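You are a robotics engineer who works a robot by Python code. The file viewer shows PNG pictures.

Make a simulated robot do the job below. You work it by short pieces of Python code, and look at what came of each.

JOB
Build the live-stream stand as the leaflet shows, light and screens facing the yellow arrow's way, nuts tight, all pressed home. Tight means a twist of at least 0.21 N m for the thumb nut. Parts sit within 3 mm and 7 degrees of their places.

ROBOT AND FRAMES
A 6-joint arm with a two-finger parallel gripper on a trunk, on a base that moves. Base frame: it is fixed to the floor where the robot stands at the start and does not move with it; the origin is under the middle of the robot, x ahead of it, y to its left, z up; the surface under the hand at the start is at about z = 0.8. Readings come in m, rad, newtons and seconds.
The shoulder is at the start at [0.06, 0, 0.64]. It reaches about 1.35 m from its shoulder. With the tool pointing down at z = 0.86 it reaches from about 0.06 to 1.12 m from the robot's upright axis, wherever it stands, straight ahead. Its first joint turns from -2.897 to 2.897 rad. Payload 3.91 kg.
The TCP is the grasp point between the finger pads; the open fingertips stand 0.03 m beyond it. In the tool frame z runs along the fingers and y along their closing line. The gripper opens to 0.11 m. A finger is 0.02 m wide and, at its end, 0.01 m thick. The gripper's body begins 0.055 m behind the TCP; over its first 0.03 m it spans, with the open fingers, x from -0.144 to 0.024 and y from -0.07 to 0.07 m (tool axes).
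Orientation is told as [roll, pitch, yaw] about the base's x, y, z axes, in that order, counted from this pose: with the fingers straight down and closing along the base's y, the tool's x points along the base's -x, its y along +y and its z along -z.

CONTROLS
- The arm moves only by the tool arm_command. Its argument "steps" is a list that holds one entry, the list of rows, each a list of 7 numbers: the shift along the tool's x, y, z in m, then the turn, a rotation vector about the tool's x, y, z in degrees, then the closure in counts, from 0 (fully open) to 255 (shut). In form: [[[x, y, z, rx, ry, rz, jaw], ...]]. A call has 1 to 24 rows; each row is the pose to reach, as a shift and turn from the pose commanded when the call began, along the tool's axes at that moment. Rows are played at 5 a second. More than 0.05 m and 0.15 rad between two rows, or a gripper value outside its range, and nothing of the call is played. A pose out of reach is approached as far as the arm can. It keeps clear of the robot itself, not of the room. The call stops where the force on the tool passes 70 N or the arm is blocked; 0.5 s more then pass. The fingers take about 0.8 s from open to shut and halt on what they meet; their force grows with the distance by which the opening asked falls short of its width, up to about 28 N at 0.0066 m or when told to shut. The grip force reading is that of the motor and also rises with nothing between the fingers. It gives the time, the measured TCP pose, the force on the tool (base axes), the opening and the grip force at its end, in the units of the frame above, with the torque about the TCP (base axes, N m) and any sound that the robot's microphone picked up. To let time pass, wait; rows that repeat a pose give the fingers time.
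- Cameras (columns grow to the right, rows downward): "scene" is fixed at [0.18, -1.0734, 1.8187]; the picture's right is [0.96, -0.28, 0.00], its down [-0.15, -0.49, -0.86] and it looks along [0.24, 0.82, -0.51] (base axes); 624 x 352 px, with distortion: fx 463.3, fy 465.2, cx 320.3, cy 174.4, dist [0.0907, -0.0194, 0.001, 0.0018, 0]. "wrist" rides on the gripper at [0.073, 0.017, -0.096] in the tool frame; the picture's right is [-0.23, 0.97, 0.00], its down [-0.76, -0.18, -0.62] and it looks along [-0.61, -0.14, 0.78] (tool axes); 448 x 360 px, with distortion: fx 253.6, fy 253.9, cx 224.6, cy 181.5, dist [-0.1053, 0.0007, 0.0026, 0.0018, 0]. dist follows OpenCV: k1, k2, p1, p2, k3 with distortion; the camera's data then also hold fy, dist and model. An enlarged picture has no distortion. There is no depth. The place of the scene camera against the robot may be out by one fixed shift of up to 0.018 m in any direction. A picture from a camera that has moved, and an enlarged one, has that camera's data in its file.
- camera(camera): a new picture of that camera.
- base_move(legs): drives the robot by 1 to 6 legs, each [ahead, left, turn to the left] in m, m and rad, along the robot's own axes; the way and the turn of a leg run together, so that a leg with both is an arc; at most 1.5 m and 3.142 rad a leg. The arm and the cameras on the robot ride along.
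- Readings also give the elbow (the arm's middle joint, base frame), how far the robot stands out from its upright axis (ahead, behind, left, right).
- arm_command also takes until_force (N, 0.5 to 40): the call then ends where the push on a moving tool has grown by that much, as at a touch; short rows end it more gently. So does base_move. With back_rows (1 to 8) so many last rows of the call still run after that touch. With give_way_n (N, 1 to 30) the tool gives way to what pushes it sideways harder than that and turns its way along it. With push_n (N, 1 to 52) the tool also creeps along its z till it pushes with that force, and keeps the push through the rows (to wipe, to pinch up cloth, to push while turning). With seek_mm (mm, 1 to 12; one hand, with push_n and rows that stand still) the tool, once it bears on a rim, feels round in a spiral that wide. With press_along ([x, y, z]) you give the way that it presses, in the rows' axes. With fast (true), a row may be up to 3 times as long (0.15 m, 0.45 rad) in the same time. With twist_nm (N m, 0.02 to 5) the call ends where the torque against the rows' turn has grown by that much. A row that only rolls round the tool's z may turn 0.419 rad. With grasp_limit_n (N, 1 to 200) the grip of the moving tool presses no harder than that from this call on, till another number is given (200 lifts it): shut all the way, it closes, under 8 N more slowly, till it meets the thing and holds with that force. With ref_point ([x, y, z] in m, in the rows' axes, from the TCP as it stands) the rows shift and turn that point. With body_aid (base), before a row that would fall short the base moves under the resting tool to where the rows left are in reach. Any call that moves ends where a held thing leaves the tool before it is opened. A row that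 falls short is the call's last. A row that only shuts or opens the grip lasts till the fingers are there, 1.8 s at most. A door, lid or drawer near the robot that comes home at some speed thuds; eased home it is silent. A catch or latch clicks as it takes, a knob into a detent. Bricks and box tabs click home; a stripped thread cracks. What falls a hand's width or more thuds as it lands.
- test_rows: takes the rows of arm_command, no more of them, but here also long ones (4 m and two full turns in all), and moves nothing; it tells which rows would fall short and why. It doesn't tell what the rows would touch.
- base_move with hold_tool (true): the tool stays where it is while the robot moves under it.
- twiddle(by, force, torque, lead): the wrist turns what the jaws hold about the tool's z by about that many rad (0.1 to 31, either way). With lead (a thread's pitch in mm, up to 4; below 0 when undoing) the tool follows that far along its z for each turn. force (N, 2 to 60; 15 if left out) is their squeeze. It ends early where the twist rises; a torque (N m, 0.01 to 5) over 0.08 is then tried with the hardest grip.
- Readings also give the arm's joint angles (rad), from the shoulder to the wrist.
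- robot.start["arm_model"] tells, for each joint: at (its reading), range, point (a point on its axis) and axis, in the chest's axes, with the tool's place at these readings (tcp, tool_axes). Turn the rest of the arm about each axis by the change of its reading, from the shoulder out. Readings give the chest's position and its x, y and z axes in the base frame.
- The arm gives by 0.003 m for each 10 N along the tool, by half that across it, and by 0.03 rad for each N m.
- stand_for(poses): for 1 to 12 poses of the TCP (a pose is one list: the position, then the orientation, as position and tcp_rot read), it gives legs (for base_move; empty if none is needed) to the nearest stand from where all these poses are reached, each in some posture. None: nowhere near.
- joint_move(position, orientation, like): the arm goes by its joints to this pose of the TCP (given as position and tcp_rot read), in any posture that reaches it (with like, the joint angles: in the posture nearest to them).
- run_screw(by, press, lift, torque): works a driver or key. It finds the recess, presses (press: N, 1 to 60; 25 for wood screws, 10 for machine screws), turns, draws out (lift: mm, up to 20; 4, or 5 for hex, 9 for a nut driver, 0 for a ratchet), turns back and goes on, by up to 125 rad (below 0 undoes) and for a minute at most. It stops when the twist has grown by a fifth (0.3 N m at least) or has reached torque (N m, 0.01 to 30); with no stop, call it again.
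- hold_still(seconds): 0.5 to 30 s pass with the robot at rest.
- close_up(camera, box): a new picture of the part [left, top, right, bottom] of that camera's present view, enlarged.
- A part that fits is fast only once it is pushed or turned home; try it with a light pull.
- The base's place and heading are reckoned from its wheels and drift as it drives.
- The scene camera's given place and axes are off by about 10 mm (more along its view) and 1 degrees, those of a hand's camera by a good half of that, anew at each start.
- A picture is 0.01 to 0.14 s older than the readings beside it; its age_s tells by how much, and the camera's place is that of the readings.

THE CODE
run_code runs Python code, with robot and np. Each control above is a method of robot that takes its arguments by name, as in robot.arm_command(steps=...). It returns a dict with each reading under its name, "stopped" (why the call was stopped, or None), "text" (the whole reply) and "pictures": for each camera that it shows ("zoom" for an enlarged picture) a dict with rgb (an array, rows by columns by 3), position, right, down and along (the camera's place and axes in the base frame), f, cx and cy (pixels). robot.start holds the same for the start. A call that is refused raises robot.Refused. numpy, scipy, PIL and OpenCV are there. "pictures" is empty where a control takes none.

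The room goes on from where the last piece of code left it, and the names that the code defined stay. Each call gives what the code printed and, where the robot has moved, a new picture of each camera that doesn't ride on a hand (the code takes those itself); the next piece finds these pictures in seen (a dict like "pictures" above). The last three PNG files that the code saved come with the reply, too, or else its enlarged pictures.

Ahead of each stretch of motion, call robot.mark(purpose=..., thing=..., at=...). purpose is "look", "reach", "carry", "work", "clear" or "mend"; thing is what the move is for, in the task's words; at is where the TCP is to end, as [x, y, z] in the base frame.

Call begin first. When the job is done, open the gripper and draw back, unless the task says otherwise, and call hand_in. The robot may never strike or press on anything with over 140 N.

Request:
begin()

```text
The code runs in /workdir/runs/start0.
t: 0.0
position: [0.3127, 0.5062, 1.1134]
tcp_rot: [-0.003, 0.001, -0.001]
force: [-0.6, -0.1, 0.2]
wrist_torque: [0.01, 0.01, -0.02]
gripper_width: 0.11
finger_force: 0.1
joint angles: [-1.108, -0.045, 0.0, 1.543, 0.0, 1.642, 1.108]
elbow: [0.0696, 0.0192, 1.2344]
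robot x, y, heading: [0.0016, -0.0026, 0.002]
stands out: [0.459, 0.305, 0.575, 0.305]
chest position: [0.0611, 0.0018, 0.6397]
chest axes: [[1.0, 0.0, -0.0018], [0.0, 1.0, -0.0016], [0.0018, 0.0016, 1.0]]
at 0 s; pictures: scene
```

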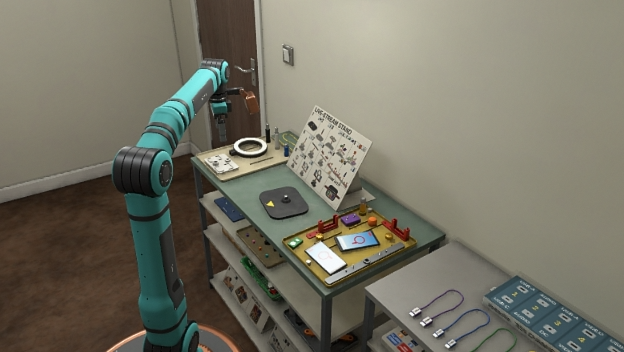

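```python
print(robot.start.keys())
for k,v in robot.start.items():
    if k not in('pictures','text'): print(k,v)
p=robot.start['pictures']['scene']
print({k:v for k,v in p.items() if k!='rgb'})
from PIL import Image
def save(r,name,key='zoom'):
    Image.fromarray(r['pictures'][key]['rgb']).save(name)
r=robot.close_up(camera='scene',box=[280,100,380,215]); save(r,'a.png'); print(r['pictures']['zoom']['rgb'].shape)
r=robot.close_up(camera='scene',box=[280,195,420,290]); save(r,'b.png')
r=robot.close_up(camera='scene',box=[195,115,315,225]); save(r,'c.png')
```

```text
dict_keys(['stopped', 'text', 't', 'position', 'tcp_rot', 'force', 'wrist_torque', 'gripper_width', 'finger_force', 'joint angles', 'elbow', 'robot x, y, heading', 'stands out', 'chest position', 'chest axes', 'pictures', 'arm_model'])
stopped None
t 0.0
position [0.3127, 0.5062, 1.1134]
tcp_rot [-0.003, 0.001, -0.001]
force [-0.6, -0.1, 0.2]
wrist_torque [0.01, 0.01, -0.02]
gripper_width 0.11
finger_force 0.1
joint angles [-1.108, -0.045, 0.0, 1.543, 0.0, 1.642, 1.108]
elbow [0.0696, 0.0192, 1.2344]
robot x, y, heading [0.0016, -0.0026, 0.002]
stands out [0.459, 0.305, 0.575, 0.305]
chest position [0.0611, 0.0018, 0.6397]
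chest axes [[1.0, 0.0, -0.0018], [0.0, 1.0, -0.0016], [0.0018, 0.0016, 1.0]]
arm_model {'at': [-1.10828, -0.04468, 0.0, 1.54217, -0.00035, 1.64305, 1.10828], 'range': [[-2.86234, 2.86234], [-1.46608, 2.05949], [0.0, 0.0], [0.03491, 2.56563], [-2.86234, 2.86234], [-2.00713, 2.00713], [-3.00197, 3.00197]], 'point': [[-0.0009, -0.0008, -0.1494], [-0.0011, -0.0011, 0.0006], [-0.005, -0.0084, 0.1783], [0.0066, 0.0156, 0.5949], [0.0829, 0.1688, 0.6543], [0.2485, 0.5009, 0.6823], [0.2487, 0.501, 0.6123]], 'axis': [[0.0018, 0.0016, -1.0], [-0.8949, 0.4463, -0.0009], [0.0, 0.0, 0.0], [-0.8949, 0.4463, -0.0009], [0.4449, 0.8924, 0.0754], [-0.8949, 0.4463, -0.0013], [0.0026, 0.0024, -1.0]], 'slides': [False, False, False, False, False, False, False], 'tcp': [0.249, 0.5013, 0.4773], 'tool_axes': [[-1.0, 0.0001, -0.0026], [0.0001, 1.0, 0.0024], [0.0026, 0.0024, -1.0]]}
{'position': array([ 0.18  , -1.0734,  1.8187]), 'right': array([ 0.9585, -0.285 ,  0.    ]), 'down': array([-0.1466, -0.493 , -0.8576]), 'along': array([ 0.2444,  0.822 , -0.5144]), 'f': 463.3, 'cx': 320.3, 'cy': 174.4, 'fy': 465.2, 'dist': array([ 0.0907, -0.0194,  0.001 ,  0.0018,  0.    ]), 'model': 'radial', 'age_s': 0.081}
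(350, 624, 3)
at 0 s; pictures: a.png, b.png, c.png
```

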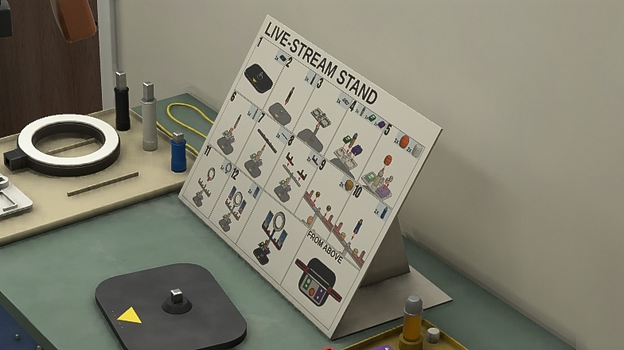

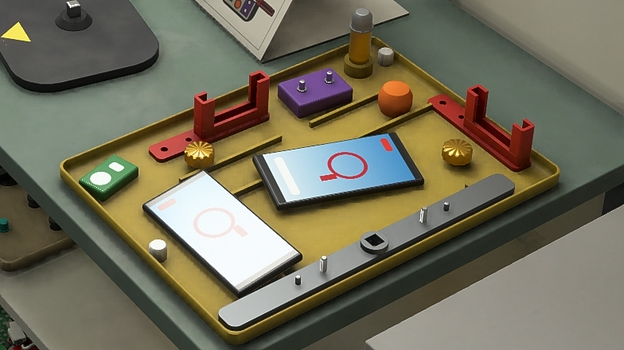

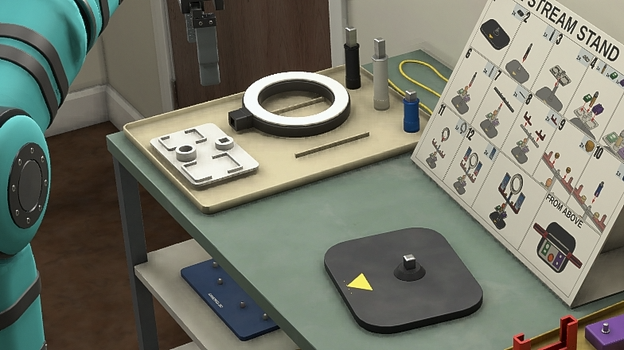

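```python
def zoom(cam,box,name=None,scale=1):
    r=robot.close_up(camera=cam,box=box)
    p=r['pictures']['zoom']
    if name:
        im=Image.fromarray(p['rgb'])
        if scale!=1: im=im.resize((int(im.width*scale),int(im.height*scale)),Image.LANCZOS)
        im.save(name)
    return p
p=zoom('scene',[290,110,375,160],'a.png',2); print({k:v for k,v in p.items() if k!='rgb'})
p=zoom('scene',[280,145,370,200],'b.png',2)
r=robot.camera(camera='wrist'); print(r['text']); w0=r['pictures']['wrist']
Image.fromarray(w0['rgb']).resize((896,720),Image.LANCZOS).save('c.png')
print({k:v for k,v in w0.items() if k!='rgb'})
```

```text
{'position': array([ 0.18  , -1.0734,  1.8187]), 'right': array([ 0.9585, -0.285 ,  0.    ]), 'down': array([-0.1466, -0.493 , -0.8576]), 'along': array([ 0.2444,  0.822 , -0.5144]), 'f': 3267.1, 'cx': 226.2, 'cy': 451.3, 'age_s': 0.081}
taken
{'position': array([0.2422, 0.5221, 1.21  ]), 'right': array([ 2.266e-01,  9.740e-01, -3.000e-04]), 'down': array([ 0.762 , -0.1771,  0.6229]), 'along': array([ 0.6066, -0.1414, -0.7823]), 'f': 253.6, 'cx': 224.6, 'cy': 181.5, 'fy': 253.9, 'dist': array([-0.1053,  0.0007,  0.0026,  0.0018,  0.    ]), 'model': 'radial', 'age_s': 0.021}
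at 0 s; pictures: a.png, b.png, c.png
```

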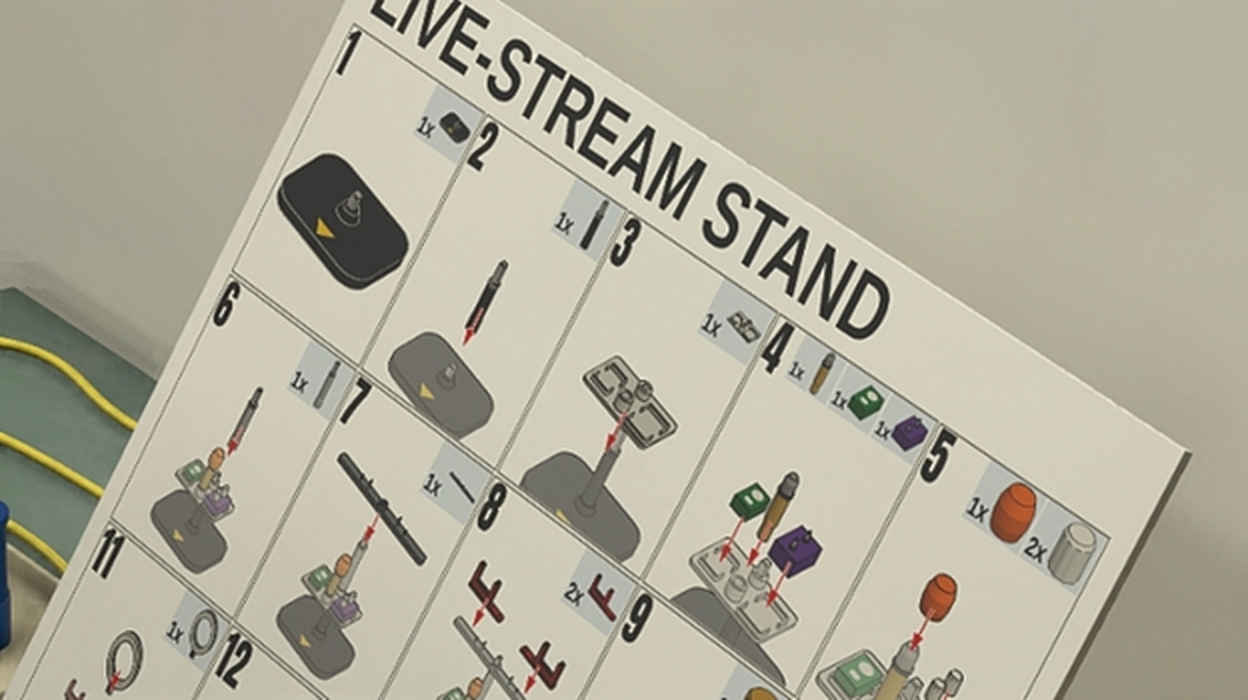

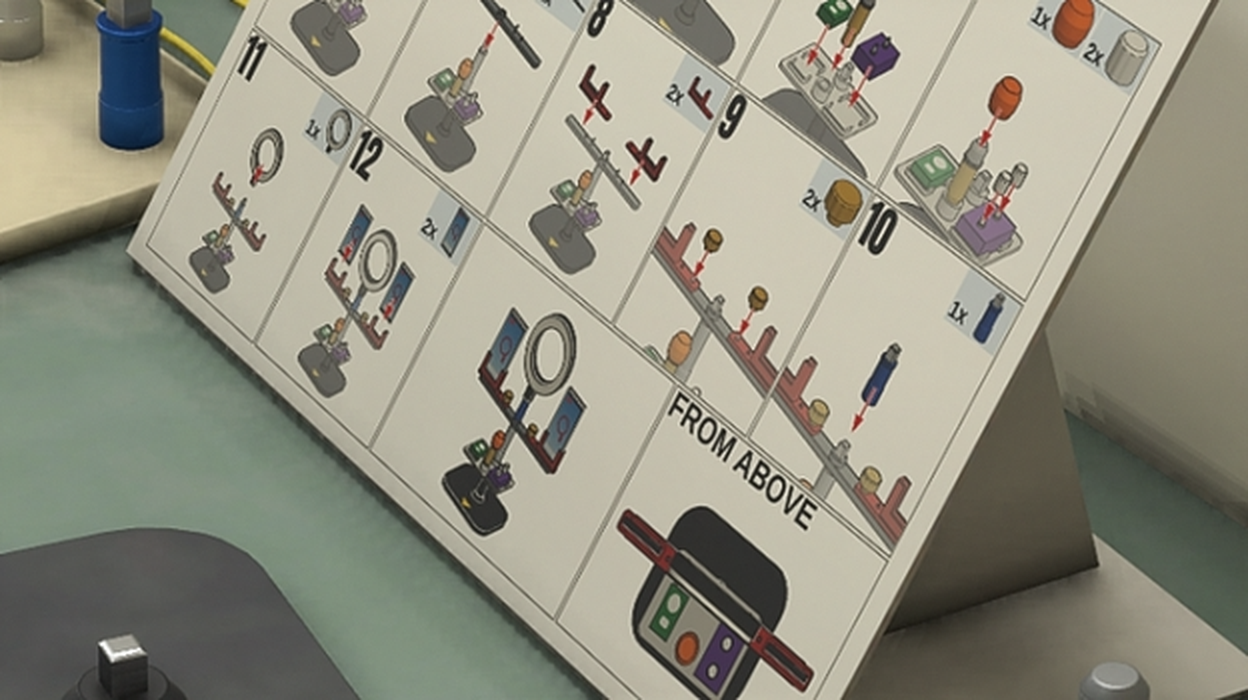

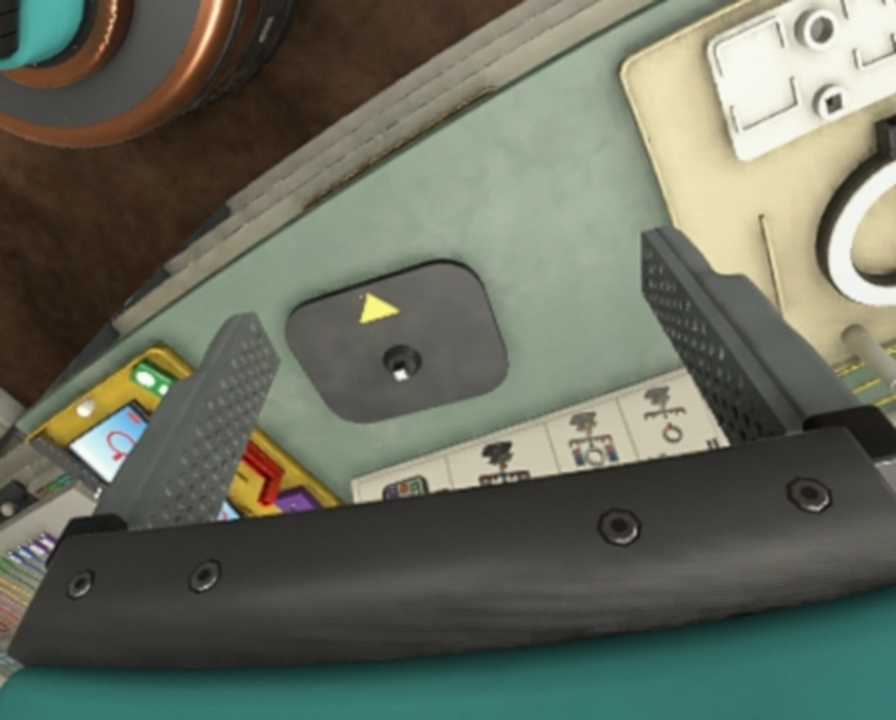

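```python
import cv2
def ray(p,u,v):
    if 'dist' in p and p.get('dist') is not None:
        K=np.array([[p['f'],0,p['cx']],[0,p.get('fy',p['f']),p['cy']],[0,0,1]])
        x,y=cv2.undistortPoints(np.array([[[u,v]]],float),K,np.array(p['dist'],float))[0,0]
    else:
        x=(u-p['cx'])/p['f']; y=(v-p['cy'])/p.get('fy',p['f'])
    d=np.array(p['along'])+x*np.array(p['right'])+y*np.array(p['down'])
    return np.array(p['position']),d/np.linalg.norm(d)
def bp(p,u,v,z):
    o,d=ray(p,u,v); return o+d*(z-o[2])/d[2]
def proj(p,X):
    X=np.atleast_2d(np.array(X,float))-np.array(p['position'])
    c=np.stack([X@p['right'],X@p['down'],X@p['along']],1)
    x=c[:,0]/c[:,2]; y=c[:,1]/c[:,2]
    if 'dist' in p and p.get('dist') is not None:
        k1,k2,p1,p2,k3=p['dist']; r2=x*x+y*y; s=1+k1*r2+k2*r2*r2+k3*r2**3
        x,y=x*s+2*p1*x*y+p2*(r2+2*x*x), y*s+p1*(r2+2*y*y)+2*p2*x*y
    return np.stack([p['f']*x+p['cx'],p.get('fy',p['f'])*y+p['cy']],1)
S=robot.start['pictures']['scene']
# mosaic of the leaflet, rectified
# corners in scene px (from first zoom)
pz=zoom('scene',[280,100,380,215])
cs=[(267,14),(443,128),(331,339),(178,197)]
dirs=[ray(pz,*c)[1] for c in cs]
cam=[np.array([d@S['right'],d@S['down']])/(d@S['along']) for d in dirs]
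W,H=2000,1500
Hm=cv2.getPerspectiveTransform(np.float32([[0,0],[W,0],[W,H],[0,H]]),np.float32(cam))
out=np.zeros((H,W,3),np.float32); wt=np.zeros((H,W,1),np.float32)
for bx in range(275,380,35):
  for by in range(100,215,20):
    p=zoom('scene',[bx,by,bx+62,by+35])
    K=np.array([[p['f'],0,p['cx']],[0,p['f'],p['cy']],[0,0,1]])
    M=K@Hm
    im=cv2.warpPerspective(p['rgb'].astype(np.float32),M,(W,H),flags=cv2.INTER_CUBIC|cv2.WARP_INVERSE_MAP)
    m=np.zeros(p['rgb'].shape[:2],np.float32); m[4:-4,4:-4]=1
    m=cv2.warpPerspective(m,M,(W,H),flags=cv2.INTER_NEAREST|cv2.WARP_INVERSE_MAP)[...,None]
    out+=im*m; wt+=m
leaf=np.clip(out/np.maximum(wt,1e-6),0,255).astype(np.uint8)
Image.fromarray(leaf).save('a.png')
print(p['f'])
```

```text
4657.6
at 0 s; pictures: a.png
```

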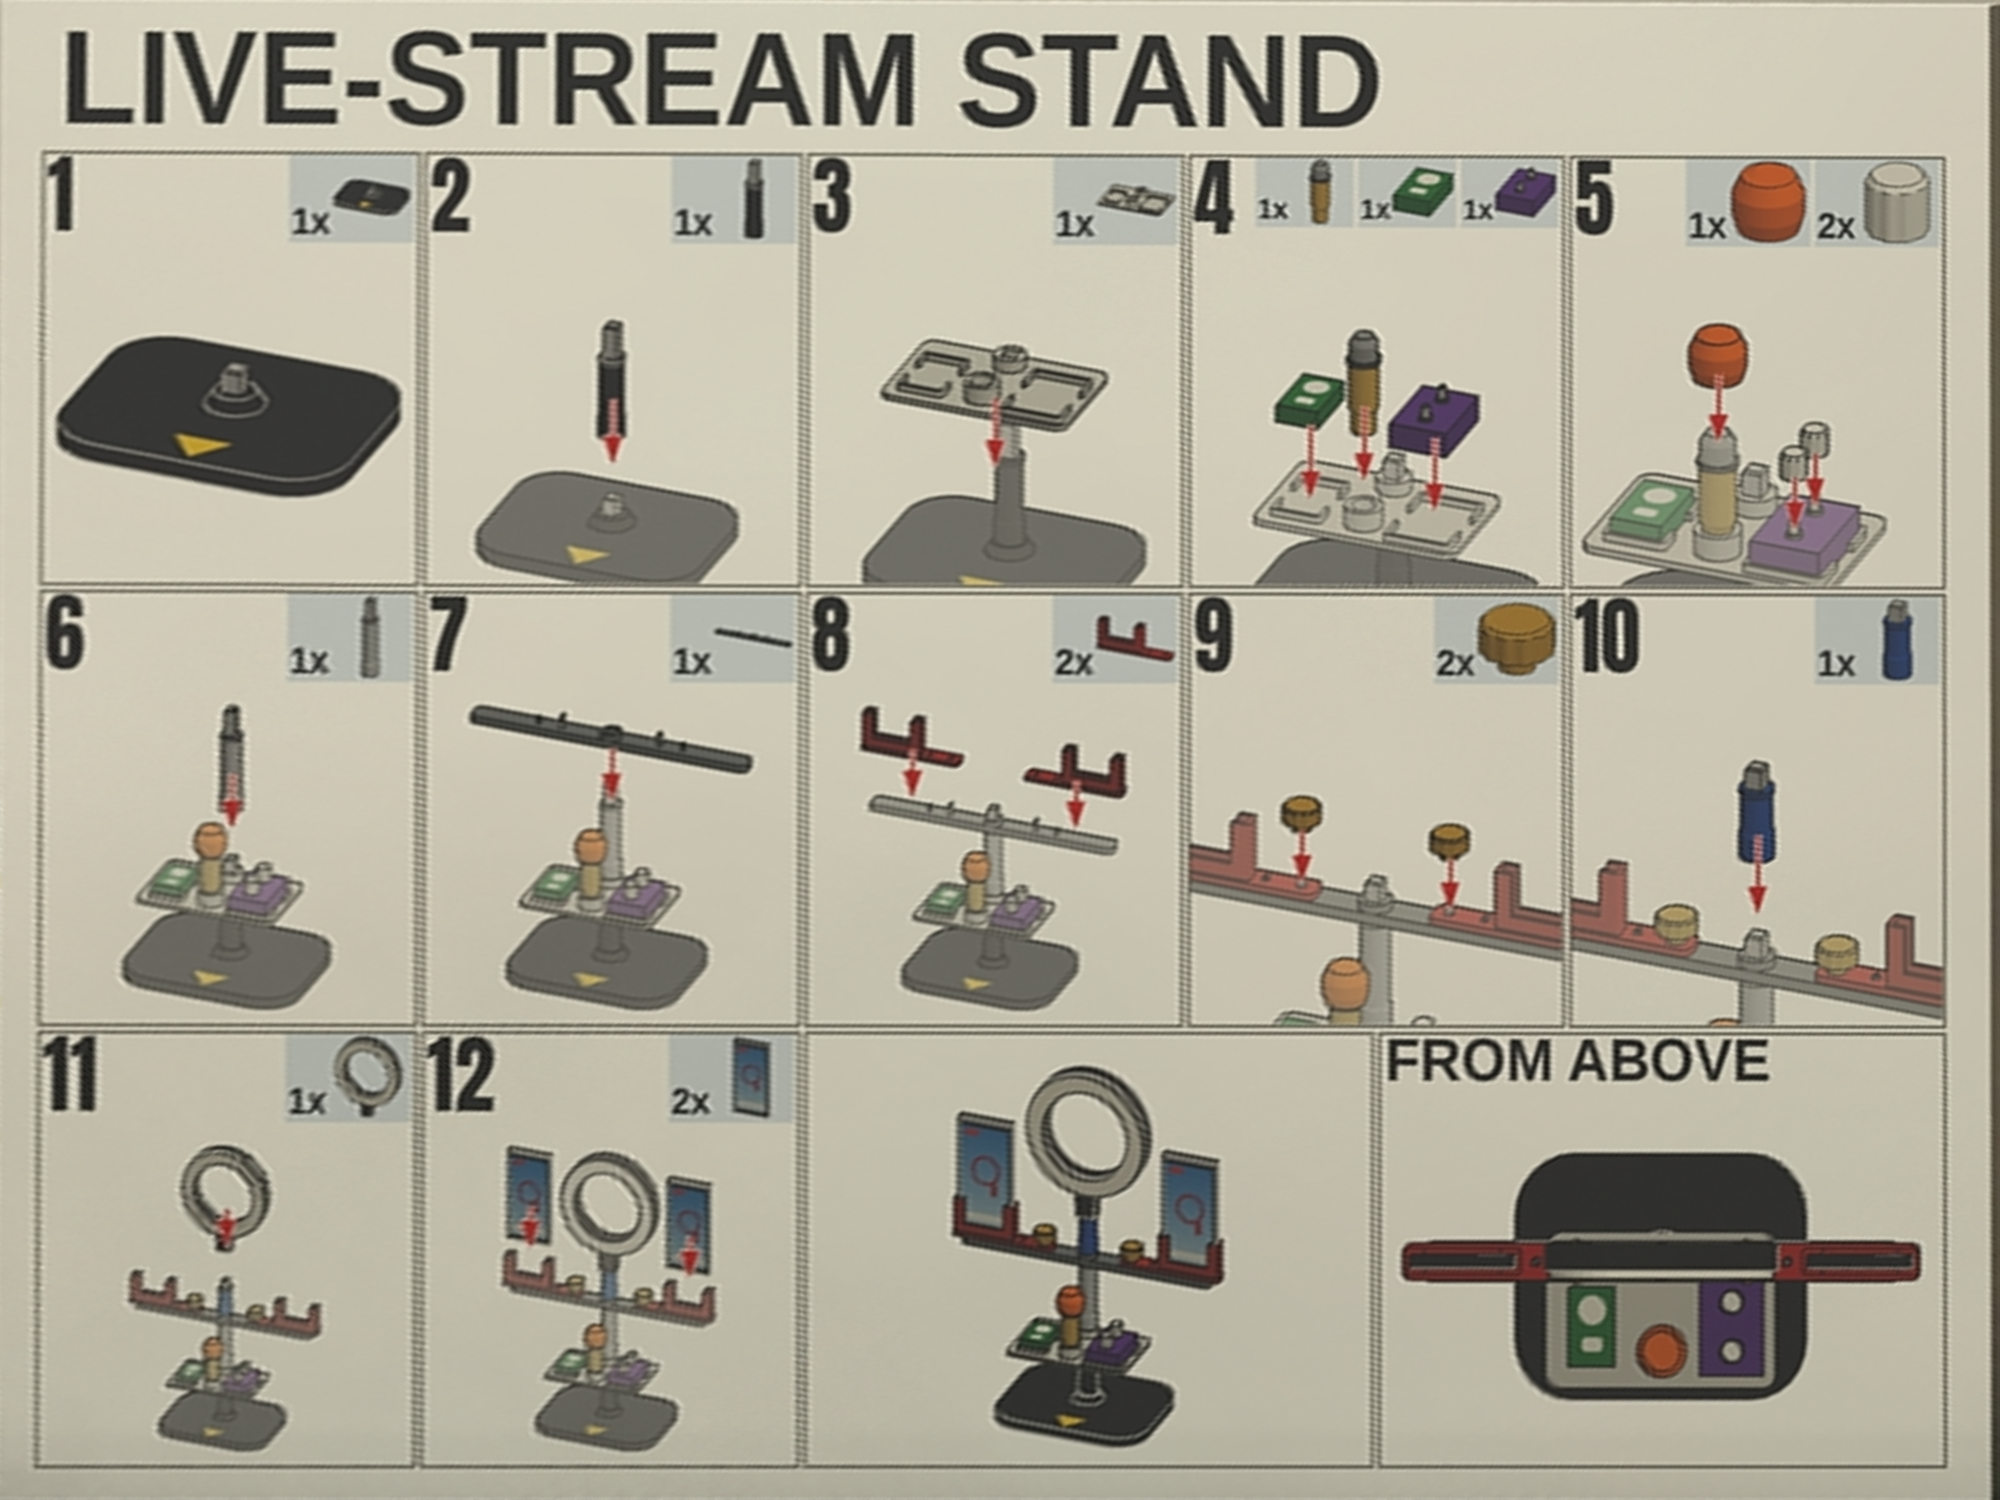

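```python
def mosaic(cam,box,scale=10,tile=(62,35)):
    # undistorted big picture built from enlarged pictures
    l,t,r_,b=box
    p0=zoom(cam,box)
    base=robot.camera(camera=cam)['pictures'][cam]
    f=base['f']*scale
    cs=np.array([[ (d@base['right'])/(d@base['along']), (d@base['down'])/(d@base['along'])] for d in [ray(base,u,v)[1] for u,v in [(l,t),(r_,t),(r_,b),(l,b)]]])
    x0,y0=cs.min(0); x1,y1=cs.max(0)
    W,H=int((x1-x0)*f),int((y1-y0)*f)
    P=dict(position=base['position'],right=base['right'],down=base['down'],along=base['along'],f=f,cx=-x0*f,cy=-y0*f)
    K0=np.array([[f,0,P['cx']],[0,f,P['cy']],[0,0,1]])
    out=np.zeros((H,W,3),np.float32); wt=np.zeros((H,W,1),np.float32)
    hh,ww=base['rgb'].shape[:2]
    for bx in np.arange(l-3,r_,tile[0]*0.75):
        for by in np.arange(t-3,b,tile[1]*0.75):
            bx_=int(min(max(bx,0),ww-tile[0])); by_=int(min(max(by,0),hh-tile[1]))
            p=zoom(cam,[bx_,by_,bx_+tile[0],by_+tile[1]])
            K=np.array([[p['f'],0,p['cx']],[0,p['f'],p['cy']],[0,0,1]])
            M=K@np.linalg.inv(K0)
            im=cv2.warpPerspective(p['rgb'].astype(np.float32),M,(W,H),flags=cv2.INTER_CUBIC|cv2.WARP_INVERSE_MAP)
            m=np.zeros(p['rgb'].shape[:2],np.float32); m[4:-4,4:-4]=1
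            m=cv2.warpPerspective(m,M,(W,H),flags=cv2.INTER_NEAREST|cv2.WARP_INVERSE_MAP)[...,None]
            out+=im*m; wt+=m
    P['rgb']=np.clip(out/np.maximum(wt,1e-6),0,255).astype(np.uint8)
    return P
def sv(P,name): Image.fromarray(P['rgb']).save(name)
MR=mosaic('scene',[278,192,422,292],12); sv(MR,'a.png')
ML=mosaic('scene',[192,118,315,225],12); sv(ML,'b.png')
MG=mosaic('scene',[190,55,275,150],10); sv(MG,'c.png')
```

```text
at 0 s; pictures: a.png, b.png, c.png
```

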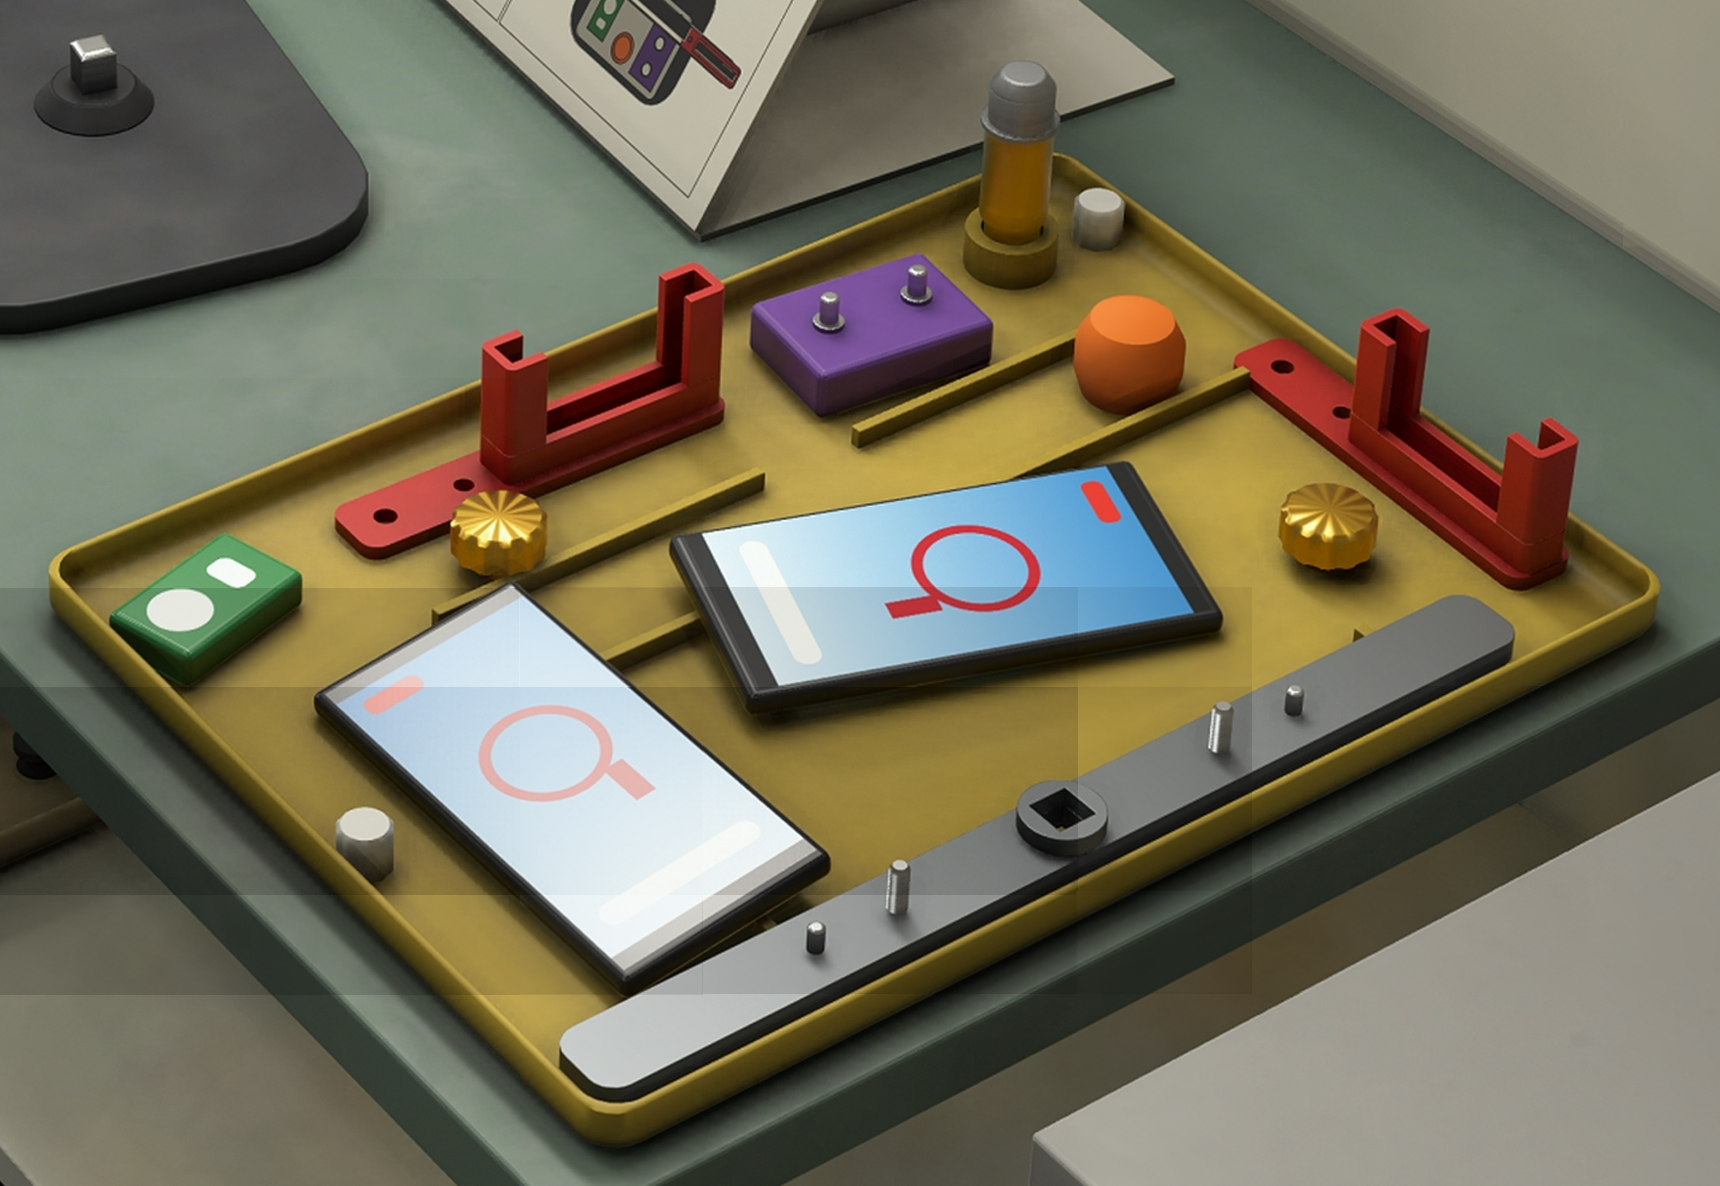

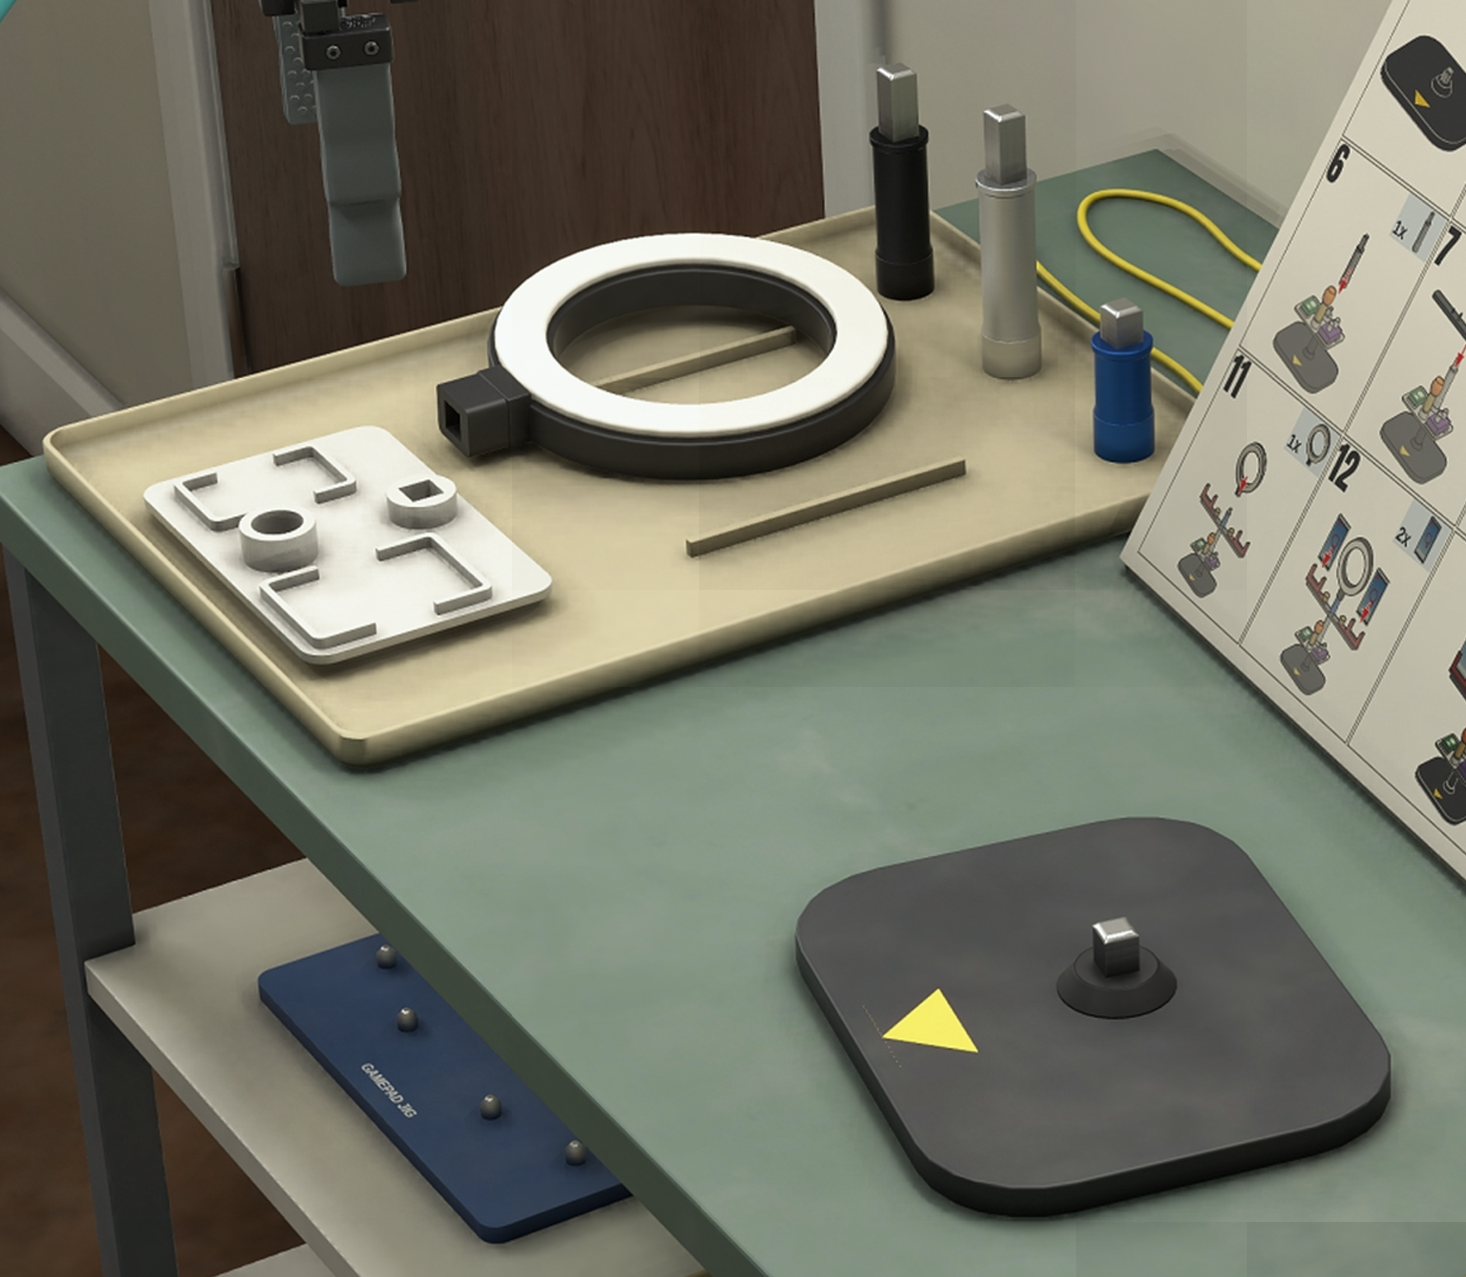

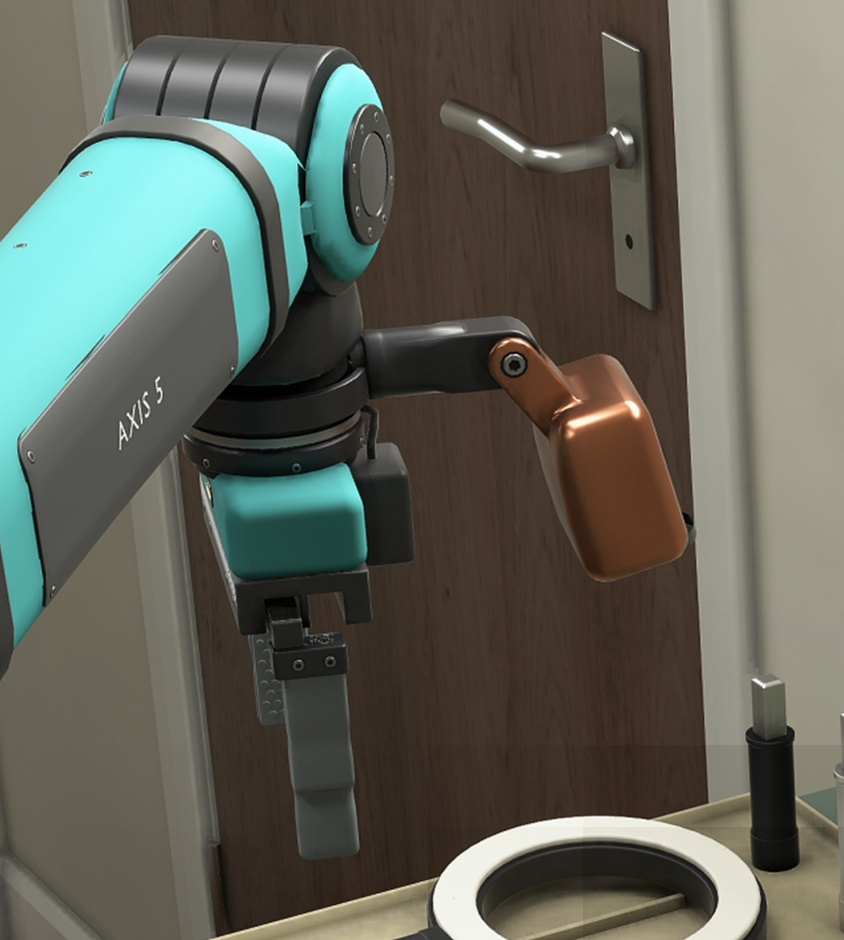

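```python
MA=mosaic('scene',[185,100,450,300],8)
def ortho(P,z,xr,yr,res=0.001,grid=0.05):
    # picture up = +x, picture right = -y
    xs=np.arange(xr[1],xr[0],-res); ys=np.arange(yr[1],yr[0],-res)
    Y,X=np.meshgrid(ys,xs)
    uv=proj(P,np.stack([X.ravel(),Y.ravel(),np.full(X.size,z)],1)).astype(np.float32)
    im=cv2.remap(P['rgb'],uv[:,0].reshape(X.shape),uv[:,1].reshape(X.shape),cv2.INTER_CUBIC)
    im=np.ascontiguousarray(im)
    if grid:
        for x in np.arange(np.ceil(xr[0]/grid)*grid,xr[1],grid):
            v=int(round((xr[1]-x)/res)); cv2.line(im,(0,v),(12,v),(255,0,0),1); cv2.putText(im,'%.3f'%x,(14,v+4),0,0.4,(255,0,0),1)
            for y in np.arange(np.ceil(yr[0]/grid)*grid,yr[1],grid):
                u=int(round((yr[1]-y)/res)); cv2.drawMarker(im,(u,v),(255,0,255),cv2.MARKER_CROSS,5,1)
        for y in np.arange(np.ceil(yr[0]/grid)*grid,yr[1],grid):
            u=int(round((yr[1]-y)/res)); cv2.putText(im,'%.3f'%y,(u-18,12),0,0.4,(255,0,0),1)
    return im
Image.fromarray(ortho(MA,0.8,(0.25,1.05),(-0.35,0.85),0.0007)).save('a.png')
W0=mosaic('wrist',[100,0,448,260],4,tile=(75,60)); sv(W0,'b.png')
Image.fromarray(ortho(W0,0.8,(0.25,1.05),(-0.35,0.85),0.0007)).save('c.png')
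```

```text
at 0 s; pictures: a.png, b.png, c.png
```

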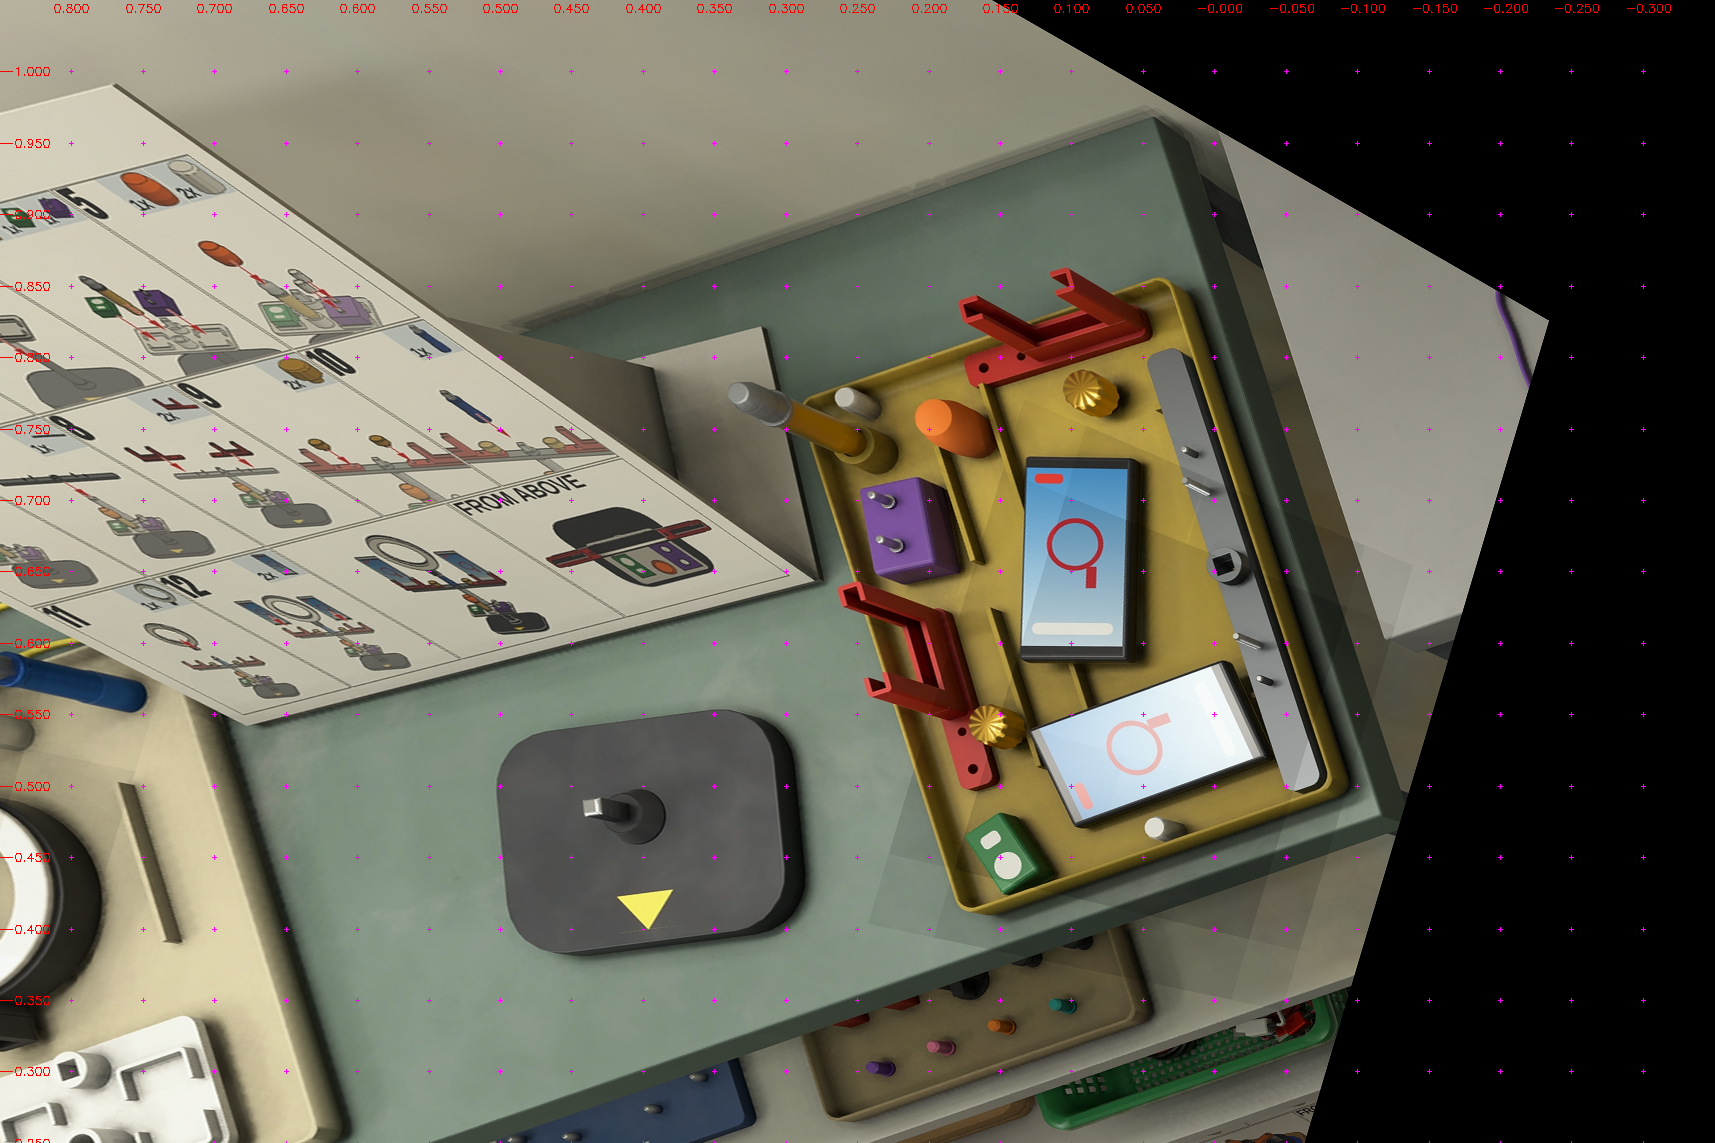

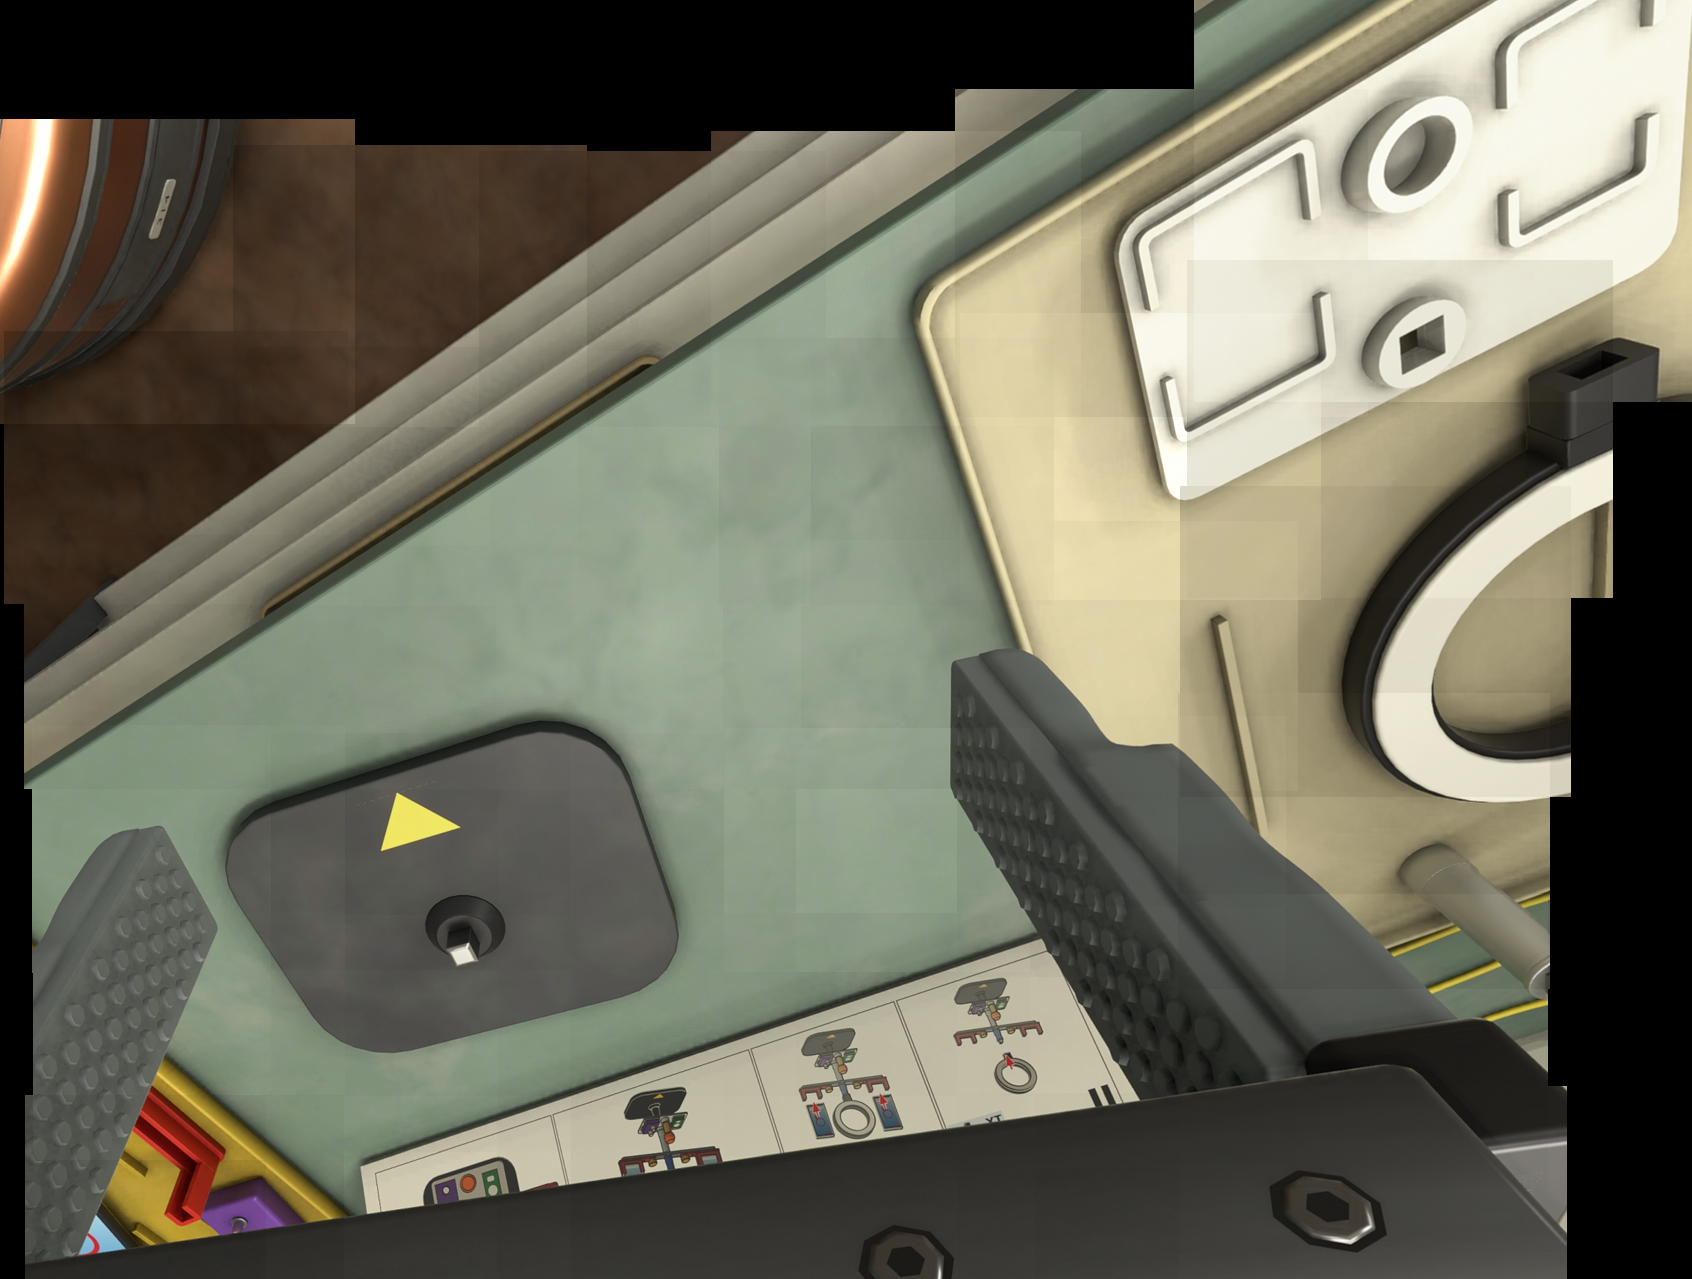

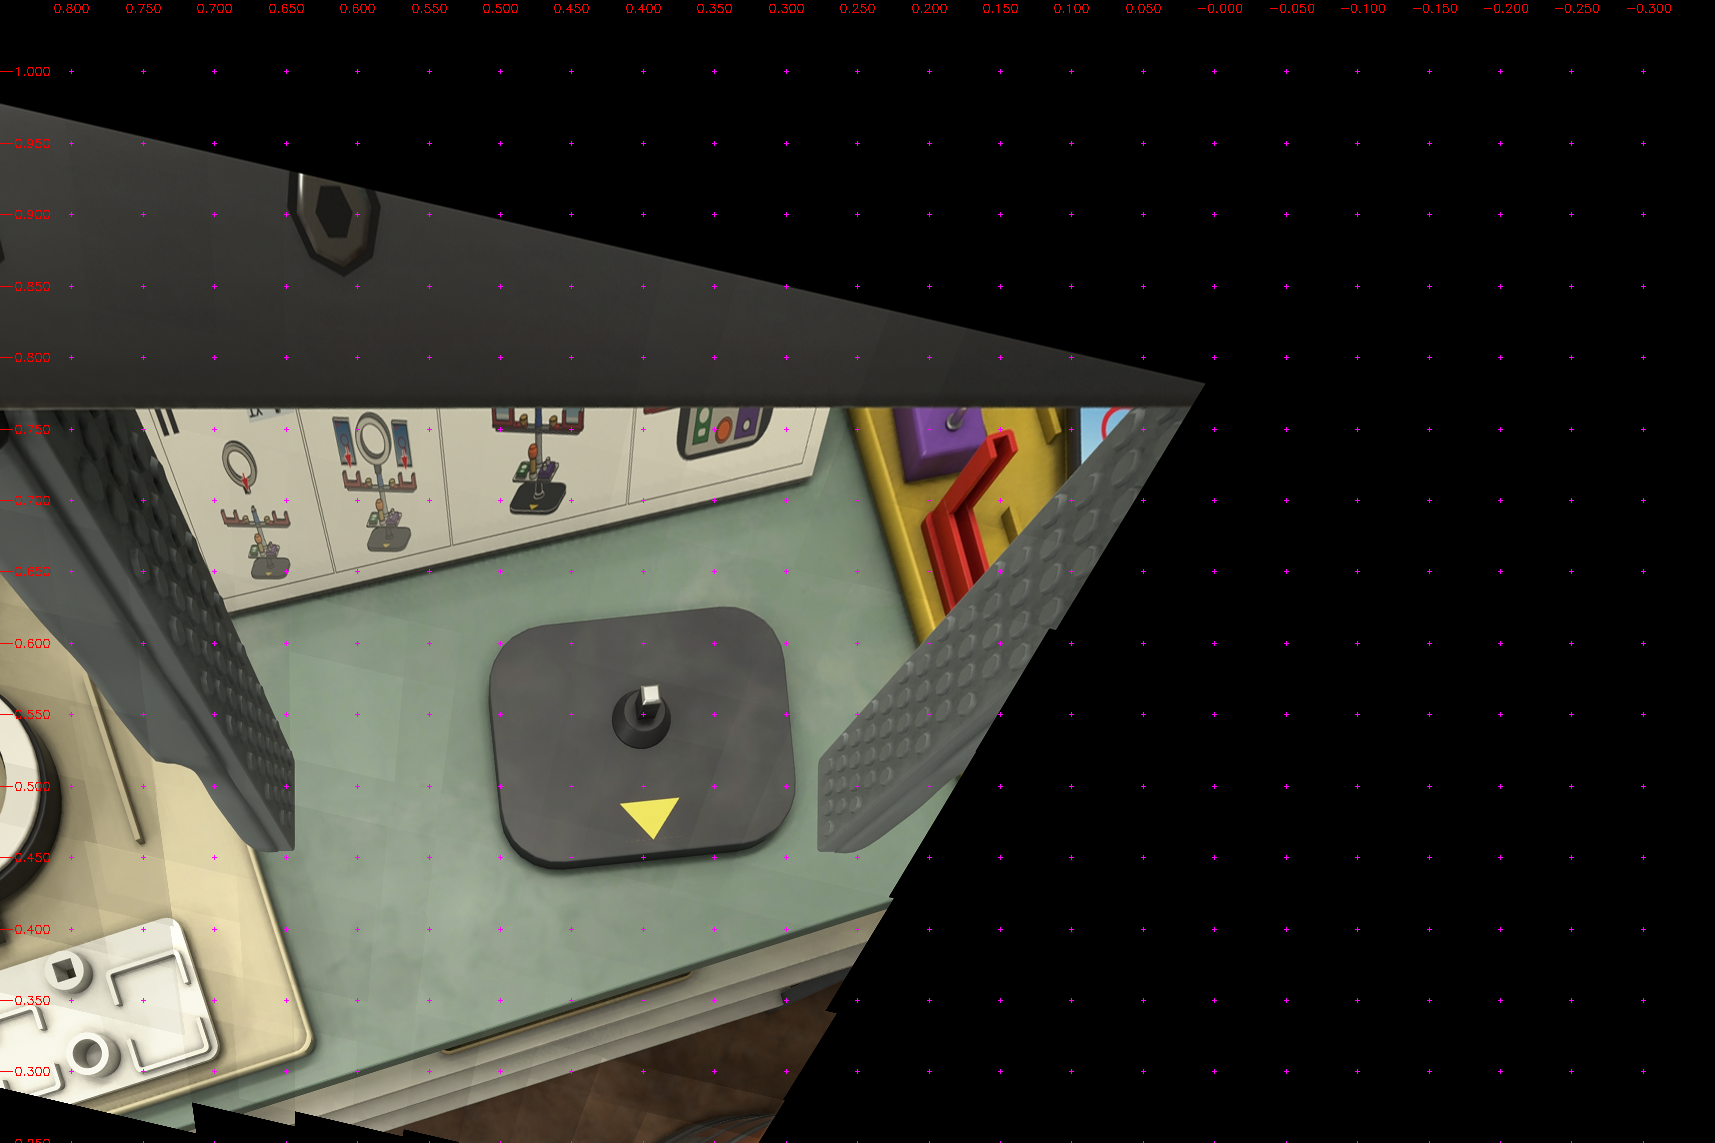

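```python
from scipy.spatial.transform import Rotation as Rot
from scipy.optimize import least_squares
R0=np.diag([-1.,1,-1])
def Rof(rpy): return Rot.from_euler('xyz',rpy).as_matrix()@R0
def rpyof(R): return Rot.from_matrix(R@R0.T).as_euler('xyz')
st=robot.start
Rt=Rof(st['tcp_rot']); pt=np.array(st['position'])
print('cam in tool',Rt.T@(w0['position']-pt),Rt.T@w0['right'],Rt.T@w0['down'],Rt.T@w0['along'])
def crop(P,u,v,h=60,s=6):
    im=P['rgb']; M=np.array([[s,0,-(u-h)*s],[0,s,-(v-h)*s]],float)
    o=cv2.warpAffine(im,M,(2*h*s,2*h*s),flags=cv2.INTER_CUBIC)
    return o
F1=mosaic('wrist',[100,140,160,215],12,tile=(56,45)); F2=mosaic('wrist',[305,100,375,175],12,tile=(56,45))
sv(F1,'a.png'); sv(F2,'b.png')
MB=mosaic('scene',[90,40,285,352],5,tile=(104,59)); sv(MB,'c.png')
```

```text
cam in tool [ 0.07061243  0.01553983 -0.09657649] [-0.22562607  0.97422195 -0.0028483 ] [-0.76155344 -0.1782081  -0.62313005] [-0.60752309 -0.13844762  0.78211173]
at 0 s; pictures: a.png, b.png, c.png
```

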